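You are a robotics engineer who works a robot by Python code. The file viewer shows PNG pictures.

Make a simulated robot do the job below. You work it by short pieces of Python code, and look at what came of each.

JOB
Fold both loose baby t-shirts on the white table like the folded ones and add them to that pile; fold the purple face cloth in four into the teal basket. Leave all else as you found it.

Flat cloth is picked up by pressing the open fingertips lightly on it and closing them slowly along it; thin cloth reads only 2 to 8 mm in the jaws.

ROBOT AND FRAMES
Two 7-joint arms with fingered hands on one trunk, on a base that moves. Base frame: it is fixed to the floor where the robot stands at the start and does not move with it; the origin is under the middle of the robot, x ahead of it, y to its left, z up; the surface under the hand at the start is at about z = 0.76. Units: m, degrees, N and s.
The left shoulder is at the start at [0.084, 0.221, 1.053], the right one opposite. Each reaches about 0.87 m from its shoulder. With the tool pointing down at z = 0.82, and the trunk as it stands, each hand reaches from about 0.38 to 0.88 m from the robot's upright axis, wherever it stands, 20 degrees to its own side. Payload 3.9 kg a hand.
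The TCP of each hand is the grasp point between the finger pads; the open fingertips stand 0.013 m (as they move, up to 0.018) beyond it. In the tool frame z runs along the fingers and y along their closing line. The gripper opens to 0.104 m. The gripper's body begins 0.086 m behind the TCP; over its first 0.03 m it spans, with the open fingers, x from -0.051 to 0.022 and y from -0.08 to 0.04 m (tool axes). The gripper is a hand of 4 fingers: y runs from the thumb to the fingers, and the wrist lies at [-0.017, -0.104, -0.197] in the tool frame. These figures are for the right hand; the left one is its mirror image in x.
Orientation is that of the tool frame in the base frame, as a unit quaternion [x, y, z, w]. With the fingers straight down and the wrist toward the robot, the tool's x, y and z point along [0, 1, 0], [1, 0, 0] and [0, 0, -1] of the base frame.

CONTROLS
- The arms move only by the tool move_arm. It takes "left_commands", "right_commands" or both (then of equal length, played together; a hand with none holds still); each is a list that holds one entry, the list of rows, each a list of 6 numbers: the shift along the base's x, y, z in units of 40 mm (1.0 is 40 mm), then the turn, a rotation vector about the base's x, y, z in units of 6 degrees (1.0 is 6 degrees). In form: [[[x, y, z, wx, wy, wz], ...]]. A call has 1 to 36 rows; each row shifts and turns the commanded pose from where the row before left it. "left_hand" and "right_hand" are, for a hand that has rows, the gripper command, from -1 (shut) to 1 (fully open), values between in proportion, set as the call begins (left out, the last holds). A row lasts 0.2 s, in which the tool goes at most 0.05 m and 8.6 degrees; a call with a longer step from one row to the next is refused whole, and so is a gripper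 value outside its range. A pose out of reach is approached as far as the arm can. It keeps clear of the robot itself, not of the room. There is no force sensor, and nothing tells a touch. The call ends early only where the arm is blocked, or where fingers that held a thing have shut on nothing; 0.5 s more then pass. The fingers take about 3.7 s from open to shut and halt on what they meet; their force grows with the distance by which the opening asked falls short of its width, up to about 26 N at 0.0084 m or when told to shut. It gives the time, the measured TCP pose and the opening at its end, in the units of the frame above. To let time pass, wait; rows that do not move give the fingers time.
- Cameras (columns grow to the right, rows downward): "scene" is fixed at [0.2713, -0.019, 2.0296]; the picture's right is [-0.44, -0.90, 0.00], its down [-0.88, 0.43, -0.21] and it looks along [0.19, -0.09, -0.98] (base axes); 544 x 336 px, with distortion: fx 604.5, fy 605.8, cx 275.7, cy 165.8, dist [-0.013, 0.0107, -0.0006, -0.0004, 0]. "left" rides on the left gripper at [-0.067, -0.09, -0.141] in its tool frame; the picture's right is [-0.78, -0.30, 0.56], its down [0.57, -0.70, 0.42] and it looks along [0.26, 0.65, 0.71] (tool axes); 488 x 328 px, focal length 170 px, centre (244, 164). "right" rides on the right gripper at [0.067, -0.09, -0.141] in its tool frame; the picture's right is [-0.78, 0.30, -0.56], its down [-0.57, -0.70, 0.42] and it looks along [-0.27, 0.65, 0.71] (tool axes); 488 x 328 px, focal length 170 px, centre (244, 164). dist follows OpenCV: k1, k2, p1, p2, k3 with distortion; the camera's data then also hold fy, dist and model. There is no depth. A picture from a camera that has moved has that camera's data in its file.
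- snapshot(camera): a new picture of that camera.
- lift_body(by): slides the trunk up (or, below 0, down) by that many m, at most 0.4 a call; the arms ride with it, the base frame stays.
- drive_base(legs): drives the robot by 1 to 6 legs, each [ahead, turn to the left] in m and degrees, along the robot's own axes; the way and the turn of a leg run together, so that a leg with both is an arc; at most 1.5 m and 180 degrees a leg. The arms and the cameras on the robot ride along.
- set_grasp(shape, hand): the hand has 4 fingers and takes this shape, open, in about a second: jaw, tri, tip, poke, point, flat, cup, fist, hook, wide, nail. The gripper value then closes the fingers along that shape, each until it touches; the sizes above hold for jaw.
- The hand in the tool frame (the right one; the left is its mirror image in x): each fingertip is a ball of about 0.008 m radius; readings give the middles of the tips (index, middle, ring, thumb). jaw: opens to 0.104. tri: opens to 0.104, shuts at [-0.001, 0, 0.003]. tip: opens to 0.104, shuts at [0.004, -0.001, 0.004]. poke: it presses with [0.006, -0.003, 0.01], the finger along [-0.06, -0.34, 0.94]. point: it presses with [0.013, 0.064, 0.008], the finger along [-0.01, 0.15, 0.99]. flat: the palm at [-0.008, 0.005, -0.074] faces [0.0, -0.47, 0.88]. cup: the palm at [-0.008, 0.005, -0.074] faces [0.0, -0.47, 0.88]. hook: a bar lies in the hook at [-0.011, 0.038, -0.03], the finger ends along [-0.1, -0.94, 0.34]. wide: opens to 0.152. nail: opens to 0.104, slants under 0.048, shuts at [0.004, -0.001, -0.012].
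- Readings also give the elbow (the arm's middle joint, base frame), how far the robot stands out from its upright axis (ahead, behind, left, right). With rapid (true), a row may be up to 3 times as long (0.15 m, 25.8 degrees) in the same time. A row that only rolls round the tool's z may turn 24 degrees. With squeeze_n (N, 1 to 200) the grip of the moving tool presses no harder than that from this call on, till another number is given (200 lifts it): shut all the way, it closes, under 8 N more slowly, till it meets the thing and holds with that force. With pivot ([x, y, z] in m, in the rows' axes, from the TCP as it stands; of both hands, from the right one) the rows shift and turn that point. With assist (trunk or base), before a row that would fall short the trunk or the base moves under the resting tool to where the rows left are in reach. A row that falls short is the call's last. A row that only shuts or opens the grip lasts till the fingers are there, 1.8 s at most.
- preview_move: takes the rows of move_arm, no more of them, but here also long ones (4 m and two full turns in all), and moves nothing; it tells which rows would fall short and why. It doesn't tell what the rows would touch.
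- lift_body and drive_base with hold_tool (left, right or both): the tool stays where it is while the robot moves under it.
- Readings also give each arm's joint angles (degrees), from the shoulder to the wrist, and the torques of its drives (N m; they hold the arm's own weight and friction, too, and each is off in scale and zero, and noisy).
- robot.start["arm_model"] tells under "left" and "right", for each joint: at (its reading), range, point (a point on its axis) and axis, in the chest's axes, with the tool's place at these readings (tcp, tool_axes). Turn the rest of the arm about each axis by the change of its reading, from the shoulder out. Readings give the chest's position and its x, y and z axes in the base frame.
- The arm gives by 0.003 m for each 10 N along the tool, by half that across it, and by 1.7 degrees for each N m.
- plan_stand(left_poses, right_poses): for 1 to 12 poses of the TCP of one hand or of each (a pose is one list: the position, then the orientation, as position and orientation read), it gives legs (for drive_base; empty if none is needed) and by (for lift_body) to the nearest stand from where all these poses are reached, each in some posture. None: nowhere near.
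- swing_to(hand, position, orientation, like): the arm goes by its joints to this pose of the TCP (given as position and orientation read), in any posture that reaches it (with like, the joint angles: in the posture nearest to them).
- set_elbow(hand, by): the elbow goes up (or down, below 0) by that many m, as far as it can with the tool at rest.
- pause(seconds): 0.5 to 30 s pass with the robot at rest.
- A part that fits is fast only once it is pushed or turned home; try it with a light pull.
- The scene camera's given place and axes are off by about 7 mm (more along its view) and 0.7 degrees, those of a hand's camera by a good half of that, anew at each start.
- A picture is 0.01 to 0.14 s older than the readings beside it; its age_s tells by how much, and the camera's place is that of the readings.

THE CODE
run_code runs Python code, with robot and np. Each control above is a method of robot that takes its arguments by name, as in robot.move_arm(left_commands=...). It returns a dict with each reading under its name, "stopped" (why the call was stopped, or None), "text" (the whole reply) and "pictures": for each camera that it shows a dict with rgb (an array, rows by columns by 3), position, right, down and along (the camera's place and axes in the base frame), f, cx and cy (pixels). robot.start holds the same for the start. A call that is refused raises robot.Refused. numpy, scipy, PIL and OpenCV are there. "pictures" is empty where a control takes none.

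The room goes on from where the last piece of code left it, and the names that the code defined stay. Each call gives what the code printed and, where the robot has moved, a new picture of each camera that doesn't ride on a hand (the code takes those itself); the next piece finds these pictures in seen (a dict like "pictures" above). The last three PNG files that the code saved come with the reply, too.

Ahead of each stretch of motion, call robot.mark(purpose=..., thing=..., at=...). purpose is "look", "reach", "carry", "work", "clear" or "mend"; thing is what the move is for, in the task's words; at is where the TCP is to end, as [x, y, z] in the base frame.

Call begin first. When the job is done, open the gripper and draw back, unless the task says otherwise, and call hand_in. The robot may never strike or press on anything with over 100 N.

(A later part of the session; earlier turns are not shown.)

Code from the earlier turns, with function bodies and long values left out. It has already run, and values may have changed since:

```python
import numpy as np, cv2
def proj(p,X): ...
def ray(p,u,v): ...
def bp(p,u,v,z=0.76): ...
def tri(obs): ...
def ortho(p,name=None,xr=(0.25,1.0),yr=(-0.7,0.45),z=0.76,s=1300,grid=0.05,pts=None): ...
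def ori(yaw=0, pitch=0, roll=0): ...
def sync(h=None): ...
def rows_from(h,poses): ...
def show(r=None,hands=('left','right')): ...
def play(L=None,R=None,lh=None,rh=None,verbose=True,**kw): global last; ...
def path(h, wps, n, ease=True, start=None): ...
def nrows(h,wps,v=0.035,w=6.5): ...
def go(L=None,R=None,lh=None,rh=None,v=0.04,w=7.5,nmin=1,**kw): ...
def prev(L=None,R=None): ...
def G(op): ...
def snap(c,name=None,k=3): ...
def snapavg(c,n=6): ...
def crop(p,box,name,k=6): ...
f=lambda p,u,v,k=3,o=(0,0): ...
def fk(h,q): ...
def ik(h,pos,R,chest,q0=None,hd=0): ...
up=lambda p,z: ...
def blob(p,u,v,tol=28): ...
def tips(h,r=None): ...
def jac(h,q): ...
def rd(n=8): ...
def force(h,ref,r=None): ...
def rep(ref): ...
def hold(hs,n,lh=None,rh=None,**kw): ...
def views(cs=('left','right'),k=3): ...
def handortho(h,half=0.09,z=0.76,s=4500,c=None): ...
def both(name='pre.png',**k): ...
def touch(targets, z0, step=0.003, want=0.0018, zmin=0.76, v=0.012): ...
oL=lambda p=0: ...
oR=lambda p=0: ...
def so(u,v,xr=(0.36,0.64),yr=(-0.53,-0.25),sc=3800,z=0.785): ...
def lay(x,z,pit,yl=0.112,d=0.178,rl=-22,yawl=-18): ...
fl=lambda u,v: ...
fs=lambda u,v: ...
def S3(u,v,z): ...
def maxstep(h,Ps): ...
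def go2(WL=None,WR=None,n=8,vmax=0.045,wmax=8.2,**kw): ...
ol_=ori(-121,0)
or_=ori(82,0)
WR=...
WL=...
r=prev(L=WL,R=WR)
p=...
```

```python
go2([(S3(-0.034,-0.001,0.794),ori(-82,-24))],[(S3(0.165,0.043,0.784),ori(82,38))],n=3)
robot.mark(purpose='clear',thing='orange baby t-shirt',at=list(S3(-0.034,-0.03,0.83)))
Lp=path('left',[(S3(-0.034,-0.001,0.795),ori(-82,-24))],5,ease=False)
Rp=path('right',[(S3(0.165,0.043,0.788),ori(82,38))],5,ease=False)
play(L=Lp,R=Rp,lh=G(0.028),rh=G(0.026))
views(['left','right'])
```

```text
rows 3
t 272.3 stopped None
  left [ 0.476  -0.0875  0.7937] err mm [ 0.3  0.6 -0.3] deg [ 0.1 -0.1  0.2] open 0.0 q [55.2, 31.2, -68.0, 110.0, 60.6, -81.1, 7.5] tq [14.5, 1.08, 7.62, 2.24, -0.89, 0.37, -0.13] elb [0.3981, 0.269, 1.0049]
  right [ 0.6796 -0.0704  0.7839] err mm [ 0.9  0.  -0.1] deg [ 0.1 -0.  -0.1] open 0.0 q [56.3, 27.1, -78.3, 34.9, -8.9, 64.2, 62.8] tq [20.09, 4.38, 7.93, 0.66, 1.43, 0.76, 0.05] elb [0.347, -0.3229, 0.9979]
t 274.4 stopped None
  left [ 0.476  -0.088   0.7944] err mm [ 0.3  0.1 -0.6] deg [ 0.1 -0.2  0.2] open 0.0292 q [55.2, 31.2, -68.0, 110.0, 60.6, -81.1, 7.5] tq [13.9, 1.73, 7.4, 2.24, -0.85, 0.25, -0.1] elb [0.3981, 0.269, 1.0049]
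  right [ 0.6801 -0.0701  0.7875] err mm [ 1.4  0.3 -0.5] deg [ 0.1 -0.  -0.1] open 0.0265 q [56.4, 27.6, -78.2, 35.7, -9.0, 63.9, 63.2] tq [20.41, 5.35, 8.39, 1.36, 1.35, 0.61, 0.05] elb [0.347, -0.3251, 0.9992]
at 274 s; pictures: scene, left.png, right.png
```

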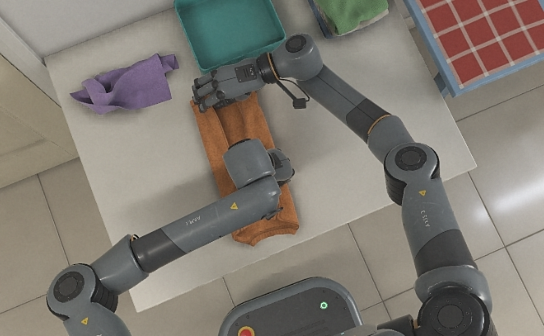

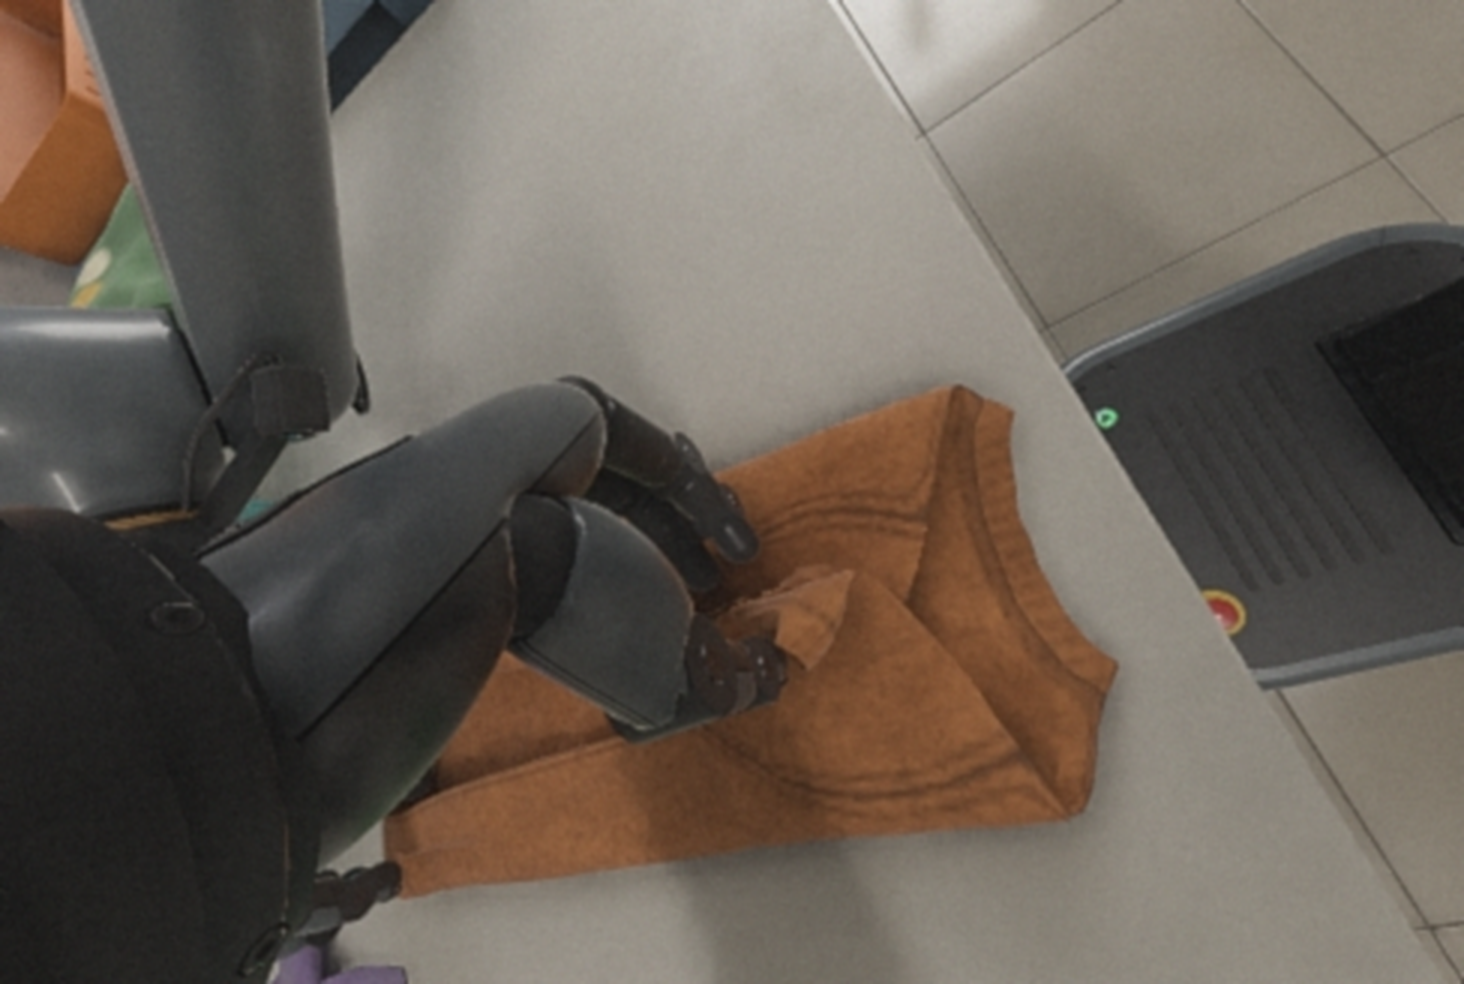

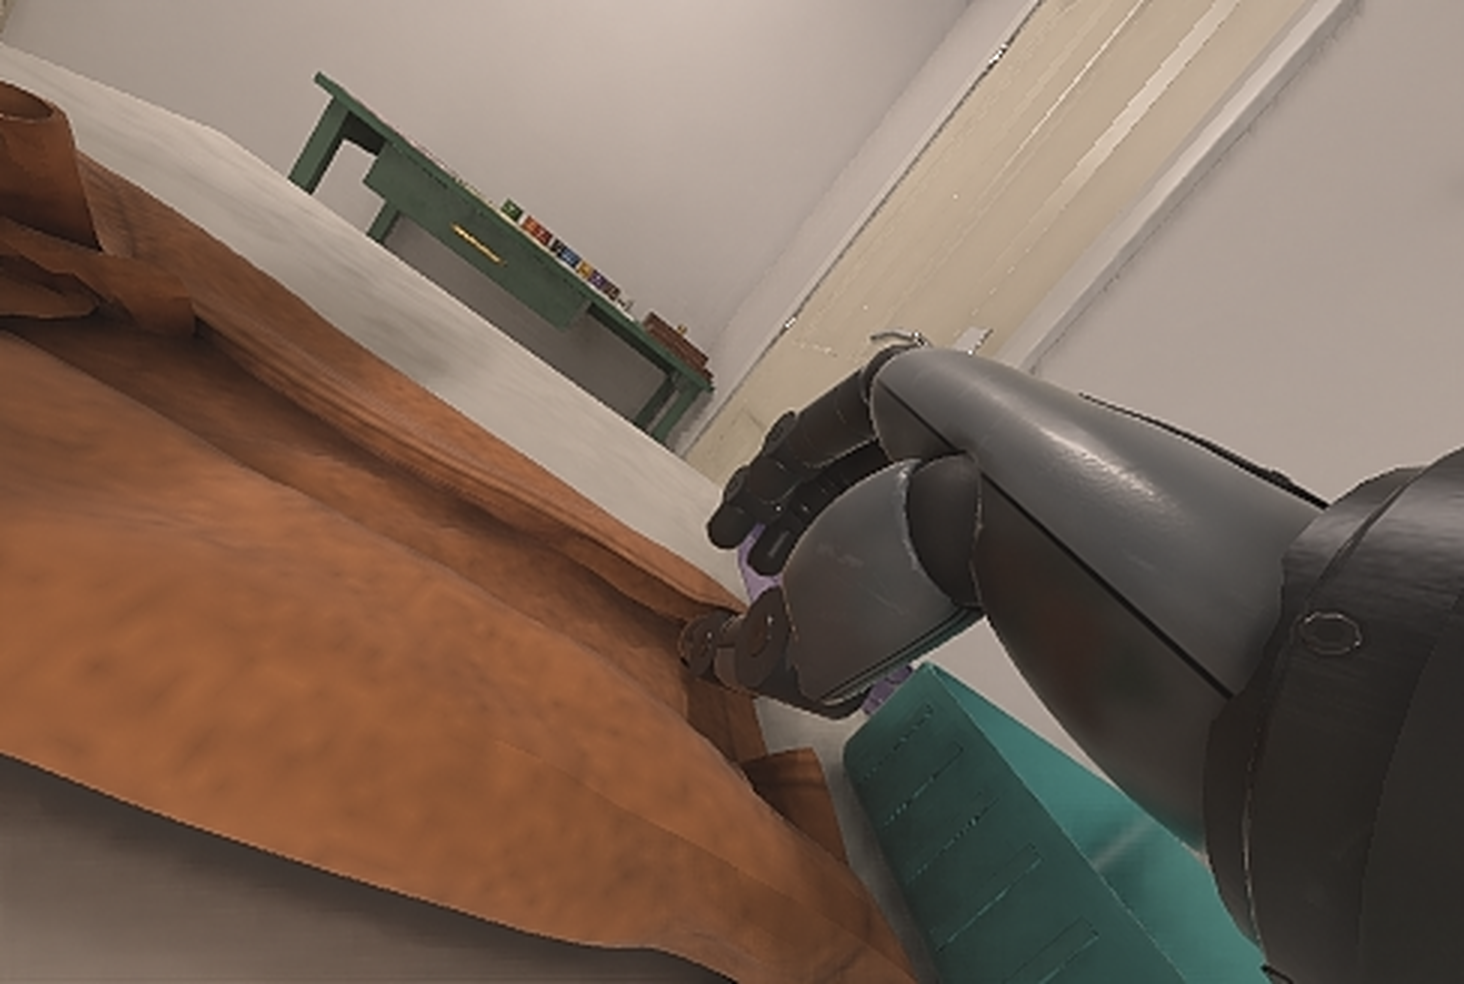

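```python
oL=lambda p_:ori(-26,p_,-11); oR=lambda p_:ori(12,p_,11)
WL=[(S3(-0.034,-0.018,0.798),ori(-82,-6)),(S3(-0.034,-0.042,0.802),ori(-82,12)),(S3(-0.03,-0.04,0.835),ori(-78,12))]
WR=[(S3(0.165,0.036,0.795),ori(82,38)),(S3(0.162,0.02,0.82),ori(78,34)),(S3(0.155,-0.01,0.845),ori(66,26))]
WL2=[(S3(0.02,0.03,0.86),ori(-60,8,-4)),(S3(0.11,0.075,0.855),ori(-40,4,-8)),(S3(0.175,0.072,0.825),oL(0))]
WR2=[(S3(0.15,-0.045,0.855),ori(45,16,4)),(S3(0.16,-0.05,0.85),ori(26,7,8)),(S3(0.17,-0.04,0.825),oR(0))]
r=prev(L=WL+WL2,R=WR+WR2)
if 'every row is in reach' in r['text']:
    go2(WL,WR,n=8)
    robot.mark(purpose='reach',thing='orange baby t-shirt',at=list(S3(0.19,0.068,0.77)))
    go2(WL2,WR2,n=9,lh=G(0.03),rh=G(0.03))
    p=snapavg('scene',4)
    ortho(p,'o.png',xr=(0.3,0.8),yr=(-0.35,0.25),s=2200,pts=[S3(u,v,0.76) for u in (-0.13,-0.05,0.05,0.12,0.195) for v in (-0.055,0.085)])
    views(['left','right'])
```

```text
every row is in reach
left fingertips at the last pose, as now bent (base frame): [[0.708, -0.061, 0.823], [0.717, -0.043, 0.819], [0.726, -0.025, 0.818], [0.672, -0.033, 0.822]]
right fingertips at the last pose, as now bent (base frame): [[0.691, -0.14, 0.823], [0.696, -0.159, 0.819], [0.7, -0.178, 0.818], [0.653, -0.157, 0.822]]
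rows 8
t 276.4 stopped None
  left [ 0.475  -0.127   0.8356] err mm [0.5 0.2 0.6] deg [ 0.1  0.1 -0. ] open 0.0292 q [36.8, 40.9, -58.3, 124.0, 48.9, -50.9, 5.9] tq [12.22, 1.65, 6.54, 3.61, -0.77, 0.84, -0.11] elb [0.3341, 0.3409, 0.9621]
  right [ 0.6623 -0.1214  0.8447] err mm [ 0.4  0.2 -0.3] deg [ 0.   0.1 -0. ] open 0.0265 q [58.6, 55.3, -79.9, 76.5, -18.6, 33.3, 84.7] tq [18.51, 6.8, 13.35, 0.89, 1.19, 0.3, -0.01] elb [0.305, -0.4381, 1.0702]
rows 10
t 279.0 stopped None
  left [ 0.693  -0.0429  0.8252] err mm [0.6 0.1 0.2] deg [-0.5  0.1  0.2] open 0.0304 q [45.0, 32.5, -47.5, 91.1, 42.5, -60.6, 38.3] tq [16.02, 3.94, 6.97, 3.55, -1.13, 0.81, -0.06] elb [0.371, 0.294, 0.976]
  right [ 0.6735 -0.1531  0.8246] err mm [ 0.7  0.2 -0.4] deg [-0.2 -0.2 -0.1] open 0.0293 q [106.3, 47.1, -141.0, 89.2, -7.0, -0.2, 153.7] tq [18.82, 4.99, 8.48, -4.8, 0.57, -0.57, -0.02] elb [0.3579, -0.36, 1.2431]
at 279 s; pictures: scene, o.png, left.png, right.png
```

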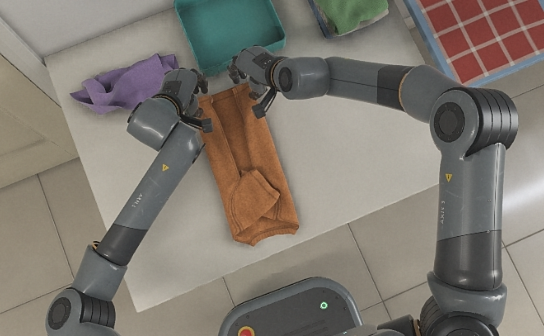

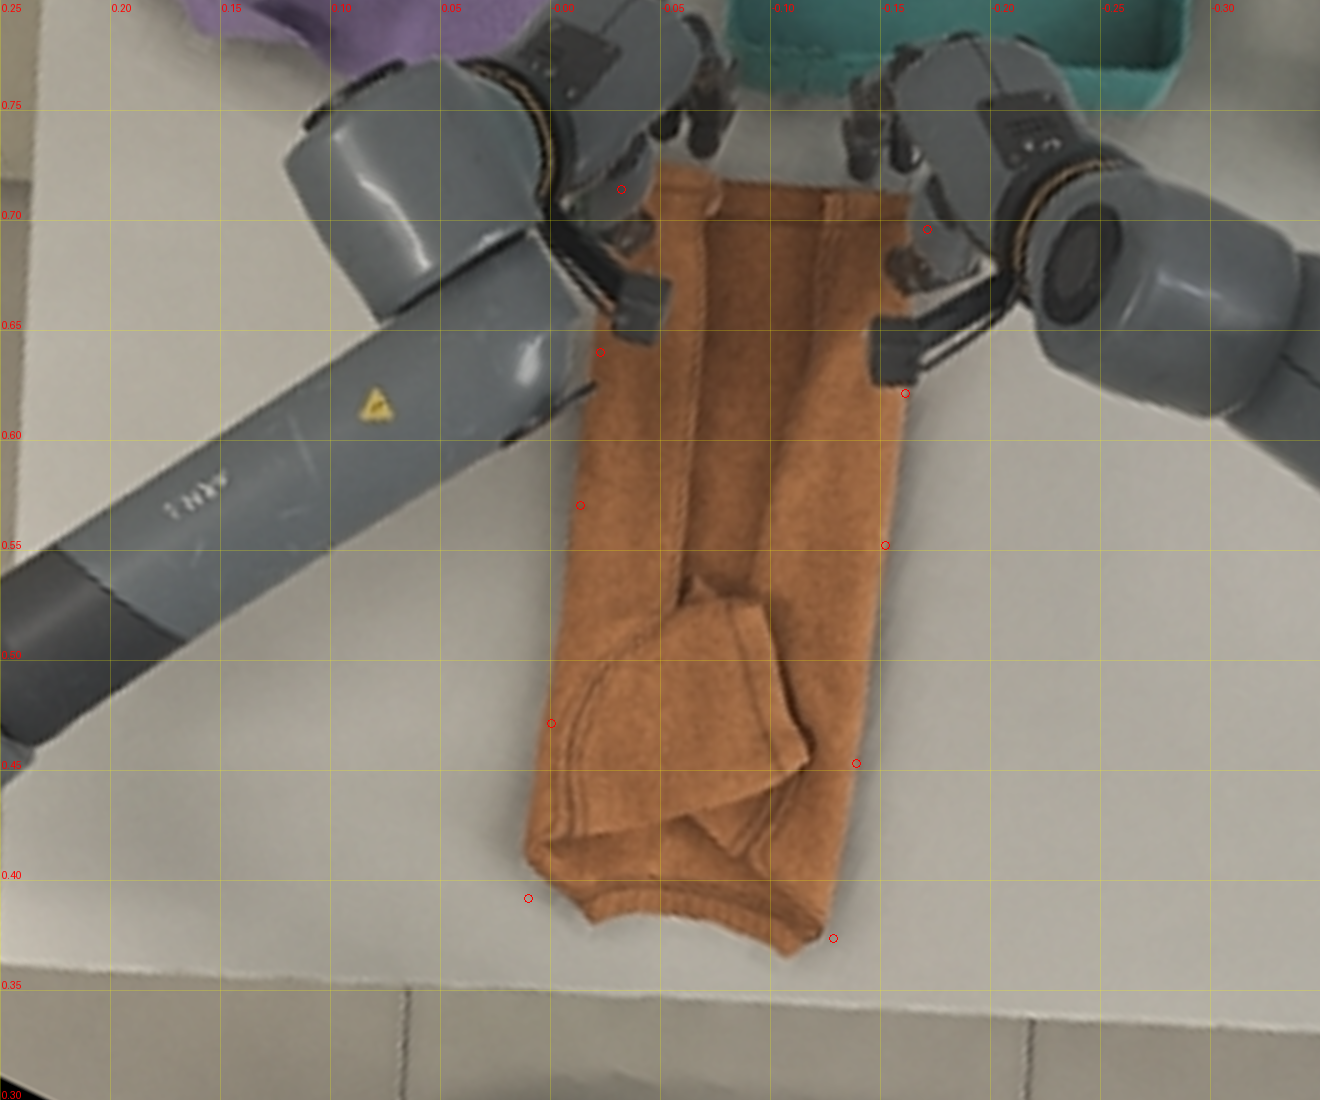

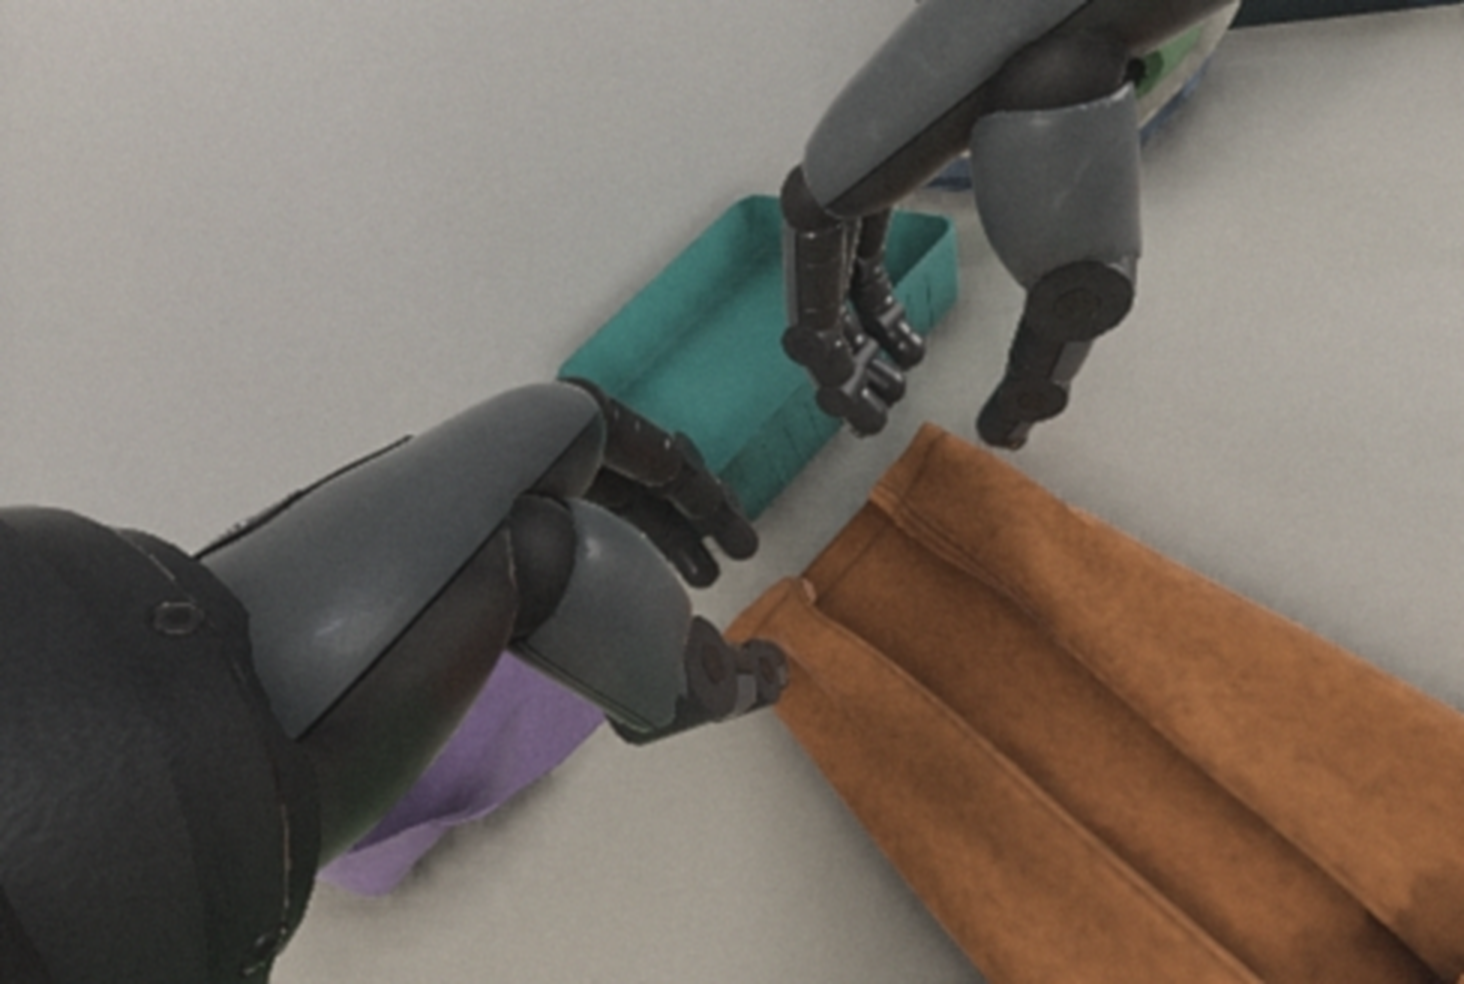

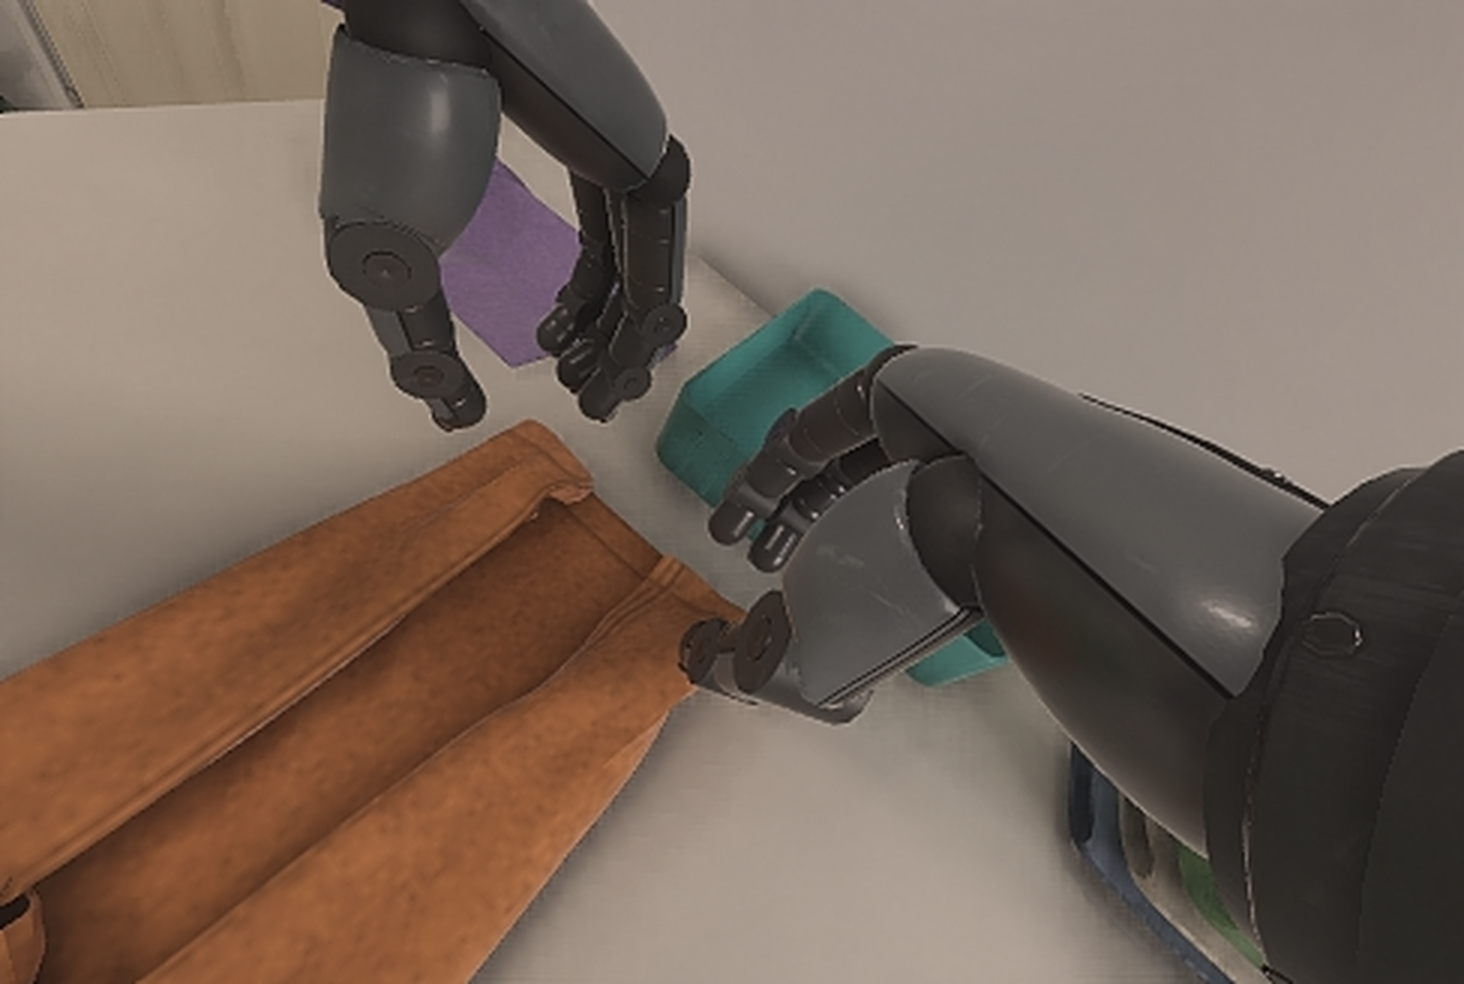

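```python
pl=snapavg('left',6); pr=snapavg('right',6)
TT=list(tips('left'))+list(tips('right'))
ortho(pl,'ol.png',xr=(0.62,0.80),yr=(-0.21,0.02),z=0.765,s=5000,pts=TT)
ortho(pr,'or.png',xr=(0.62,0.80),yr=(-0.21,0.02),z=0.765,s=5000,pts=TT)
print(np.round(TT,4))
print('basket near-left rim corner',tri([f(pl,560,378),f(pr,690,385)]))
print('left hem corner',tri([f(pl,790,580),f(pr,585,480)]))
print('right flap inner',tri([f(pl,875,492),f(pr,668,558)]))
```

```text
[[ 0.7094 -0.0616  0.8229]
 [ 0.7177 -0.0433  0.8196]
 [ 0.7256 -0.0258  0.8174]
 [ 0.6718 -0.0328  0.8219]
 [ 0.6937 -0.1387  0.8221]
 [ 0.6982 -0.1575  0.8184]
 [ 0.7021 -0.1773  0.8177]
 [ 0.6513 -0.1577  0.8218]]
basket near-left rim corner (array([ 0.72037935, -0.07590062,  0.88139292]), [array([37.8,  5.5]), array([ -1.4, -34.8])])
left hem corner (array([ 0.71503123, -0.06800707,  0.75907502]), [array([0.3, 0.4]), array([ 0.4, -0.3])])
right flap inner (array([ 0.70528668, -0.12521984,  0.76671845]), [array([0.6, 0.7]), array([ 0.7, -0.7])])
at 279 s; pictures: ol.png, or.png
```

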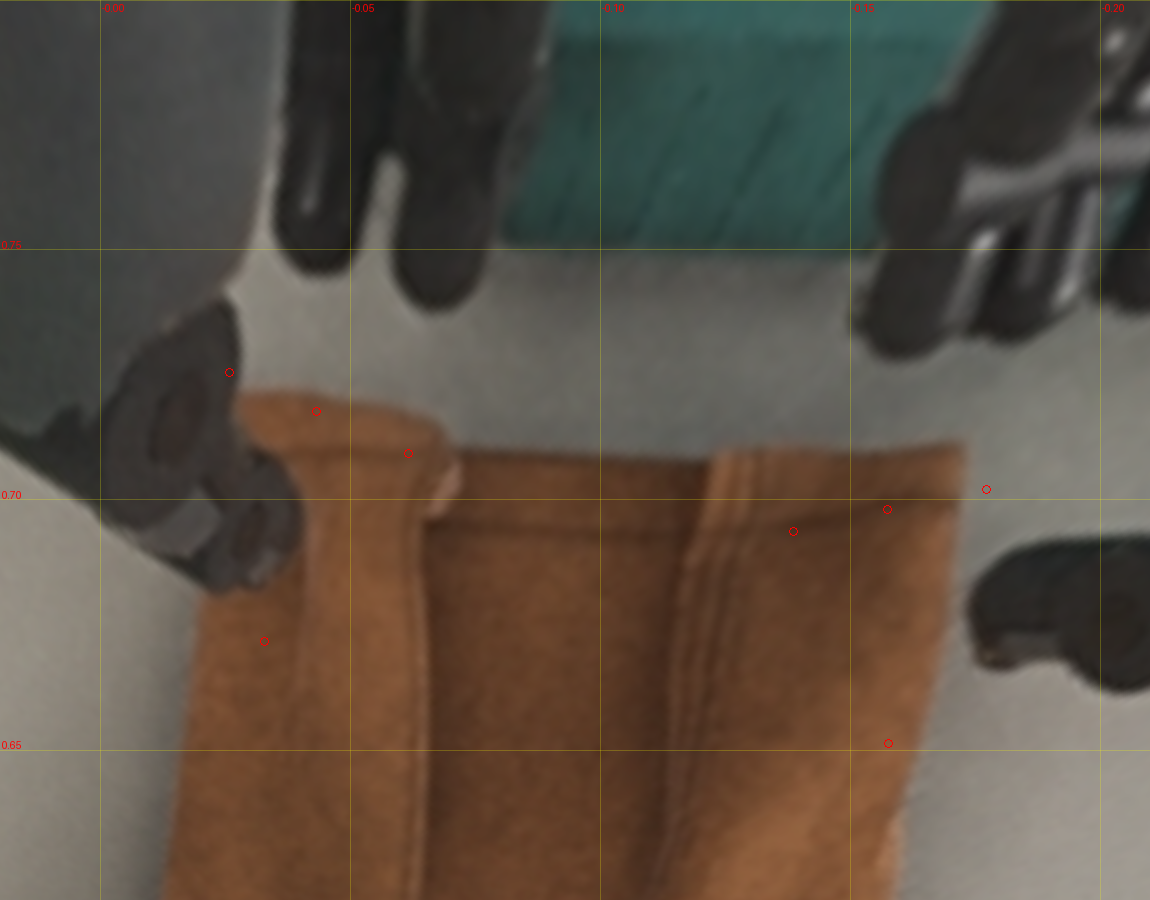

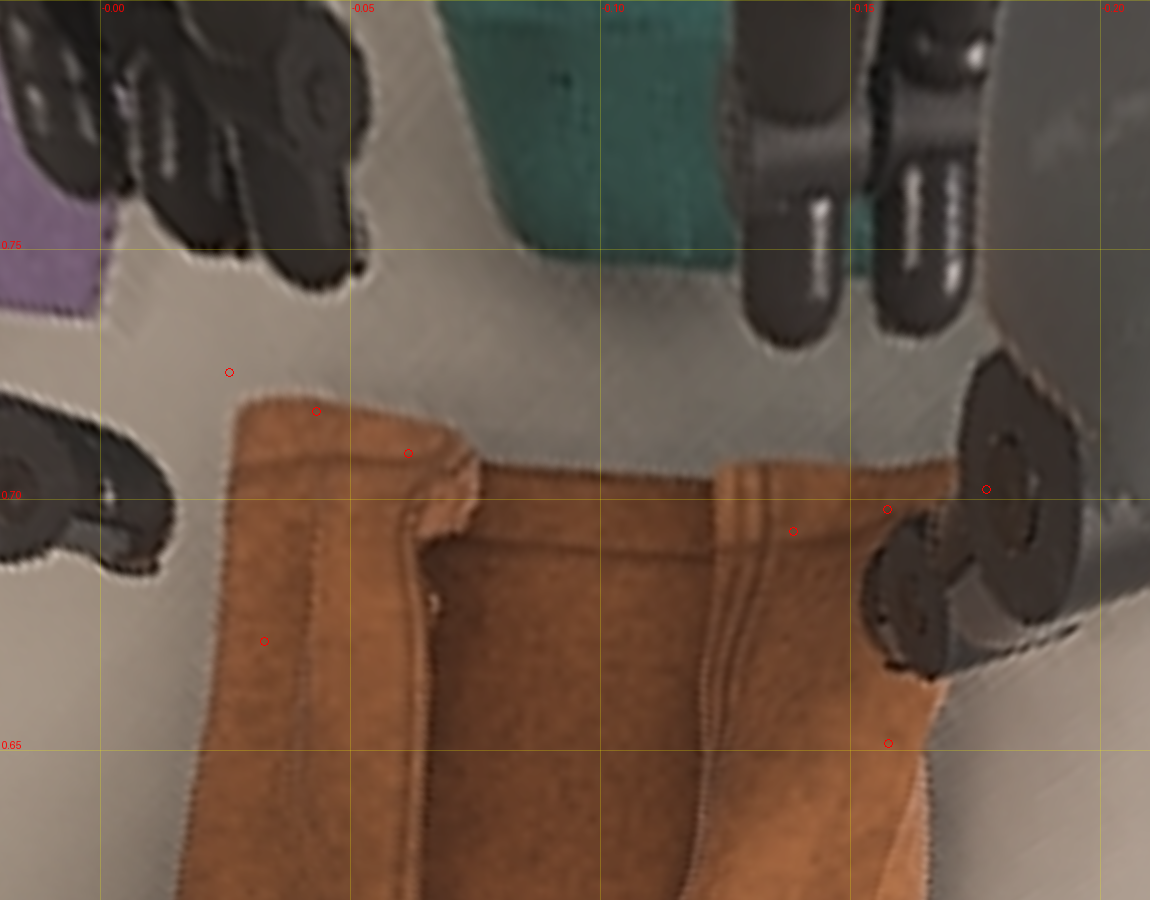

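```python
WL=[(np.array([0.701,-0.045,0.795]),oL(0)),(np.array([0.702,-0.045,0.780]),oL(0)),(np.array([0.702,-0.045,0.7735]),oL(0))]
WR=[(np.array([0.686,-0.151,0.793]),oR(0)),(np.array([0.688,-0.151,0.778]),oR(0)),(np.array([0.688,-0.151,0.771]),oR(0))]
AU=[(0.14,0.85,8),(0.065,0.889,16),(-0.022,0.866,26),(-0.088,0.812,34),(-0.10,0.797,36)]
FL=[(S3(u,0.070,z+0.001),oL(pp)) for u,z,pp in AU]; FR=[(S3(u,-0.035,z),oR(pp)) for u,z,pp in AU]
r=prev(L=WL+FL,R=WR+FR)
go2(WL,WR,n=6)
hold('lr',1,-1,-1)
views(['left','right'])
```

```text
every row is in reach
left fingertips at the last pose, as now bent (base frame): [[0.436, -0.024, 0.81], [0.444, -0.006, 0.806], [0.451, 0.013, 0.804], [0.403, -0.004, 0.782]]
right fingertips at the last pose, as now bent (base frame): [[0.425, -0.102, 0.808], [0.43, -0.121, 0.805], [0.432, -0.141, 0.803], [0.389, -0.114, 0.781]]
rows 6
t 280.7 stopped None
  left [ 0.7025 -0.0449  0.7743] err mm [0.5 0.1 0.8] deg [-0.2 -0.   0.2] open 0.0306 q [43.7, 29.0, -49.8, 83.2, 40.6, -54.1, 35.9] tq [15.44, 3.32, 6.42, 3.64, -0.98, 0.57, -0.05] elb [0.3661, 0.2791, 0.962]
  right [ 0.6889 -0.1513  0.7715] err mm [ 0.9 -0.3  0.5] deg [-0.  -0.2 -0.1] open 0.0295 q [95.5, 43.4, -135.4, 80.1, -6.5, -0.6, 149.7] tq [19.04, 4.42, 7.82, -4.56, 0.6, -0.6, -0.01] elb [0.3719, -0.3569, 1.1902]
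t 283.0 stopped None
  left [ 0.7023 -0.0447  0.7745] err mm [0.3 0.3 1. ] deg [-0.2 -0.   0.2] open 0.0 q [43.7, 29.1, -49.8, 83.3, 40.6, -54.1, 35.9] tq [14.55, 3.54, 5.72, 3.23, -0.89, 0.48, -0.09] elb [0.3661, 0.279, 0.9631]
  right [ 0.6885 -0.1511  0.7719] err mm [ 0.5 -0.1  0.9] deg [ 0.  -0.2 -0.1] open 0.0 q [95.5, 43.4, -135.5, 80.1, -6.5, -0.6, 149.7] tq [18.49, 5.07, 6.94, -4.21, 0.48, -0.48, -0.04] elb [0.3719, -0.3569, 1.1902]
at 283 s; pictures: scene, left.png, right.png
```

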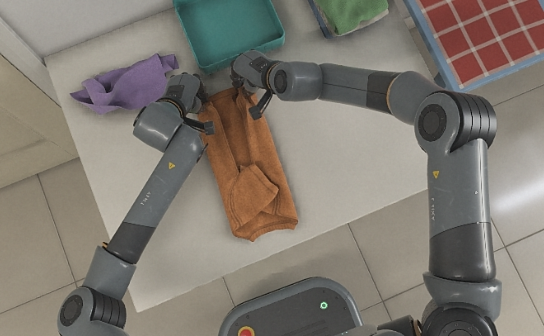

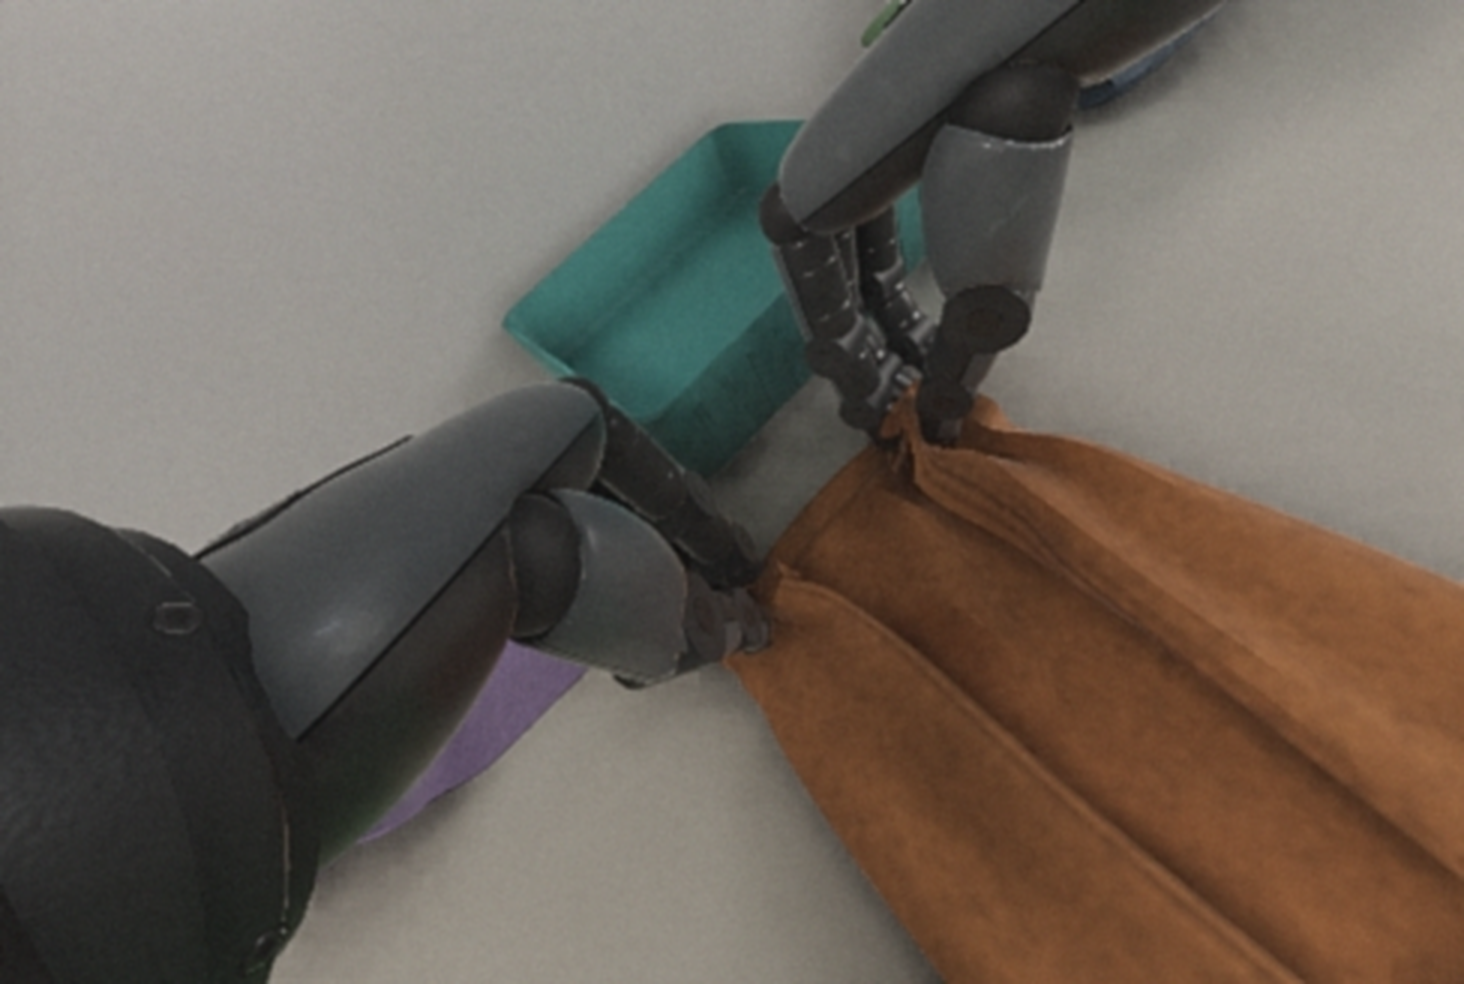

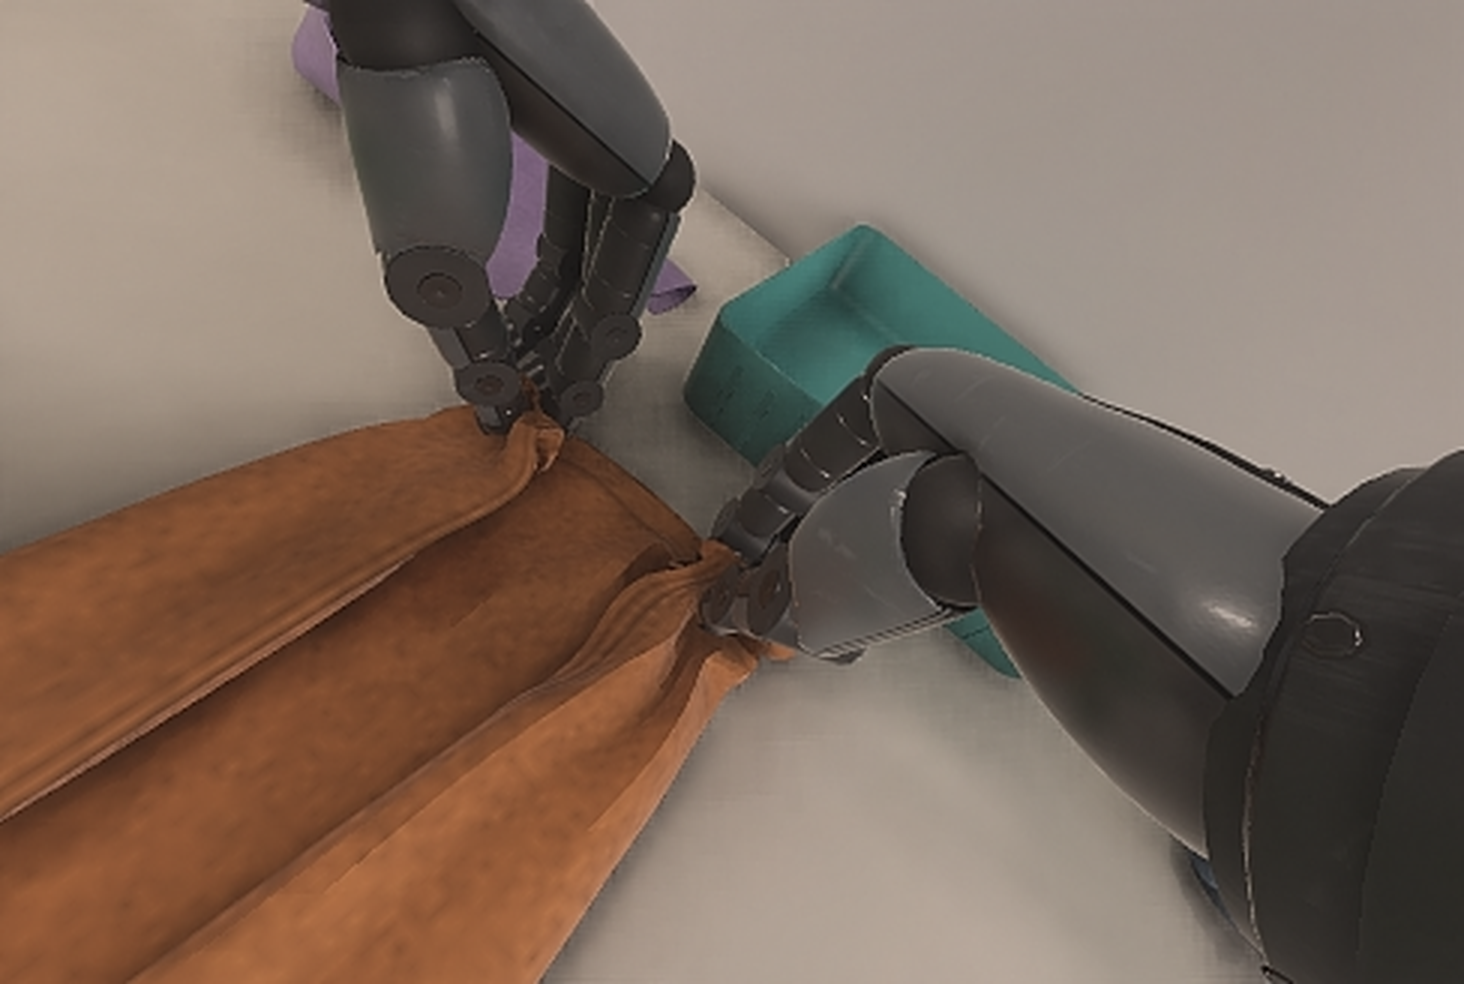

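```python
p=snapavg('scene',4)
ortho(p,'o.png',xr=(0.3,0.8),yr=(-0.35,0.25),s=2200,pts=[S3(u,v,0.76) for u in (-0.13,-0.05,0.05,0.12,0.195) for v in (-0.055,0.085)])
robot.mark(purpose='work',thing='orange baby t-shirt',at=list(S3(-0.09,0.07,0.797)))
AU=[(0.175,0.805,3),(0.14,0.852,8),(0.07,0.887,16)]
FL=[(S3(u,0.071,z+0.002),oL(pp)) for u,z,pp in AU]; FR=[(S3(u,-0.034,z),oR(pp)) for u,z,pp in AU]
go2(FL,FR,n=9)
views(['left','right'])
```

```text
rows 9
t 285.4 stopped None
  left [ 0.589  -0.0293  0.889 ] err mm [ 0.8  0.9 -0. ] deg [-0.3 -0.   0.1] open 0.0 q [25.6, 42.4, -44.5, 125.5, 17.1, -61.4, 54.5] tq [11.33, 3.41, 6.15, 4.11, -1.15, 0.72, -0.12] elb [0.2911, 0.3629, 0.941]
  right [ 0.5764 -0.134   0.8866] err mm [ 1.9  0.3 -0.4] deg [ 0.1 -0.   0.1] open 0.0 q [96.8, 73.0, -125.0, 126.7, -3.7, -34.3, 127.2] tq [14.75, 2.7, 10.31, -0.38, -0.58, -0.29, 0.04] elb [0.276, -0.461, 1.226]
at 286 s; pictures: scene, o.png, left.png, right.png
```

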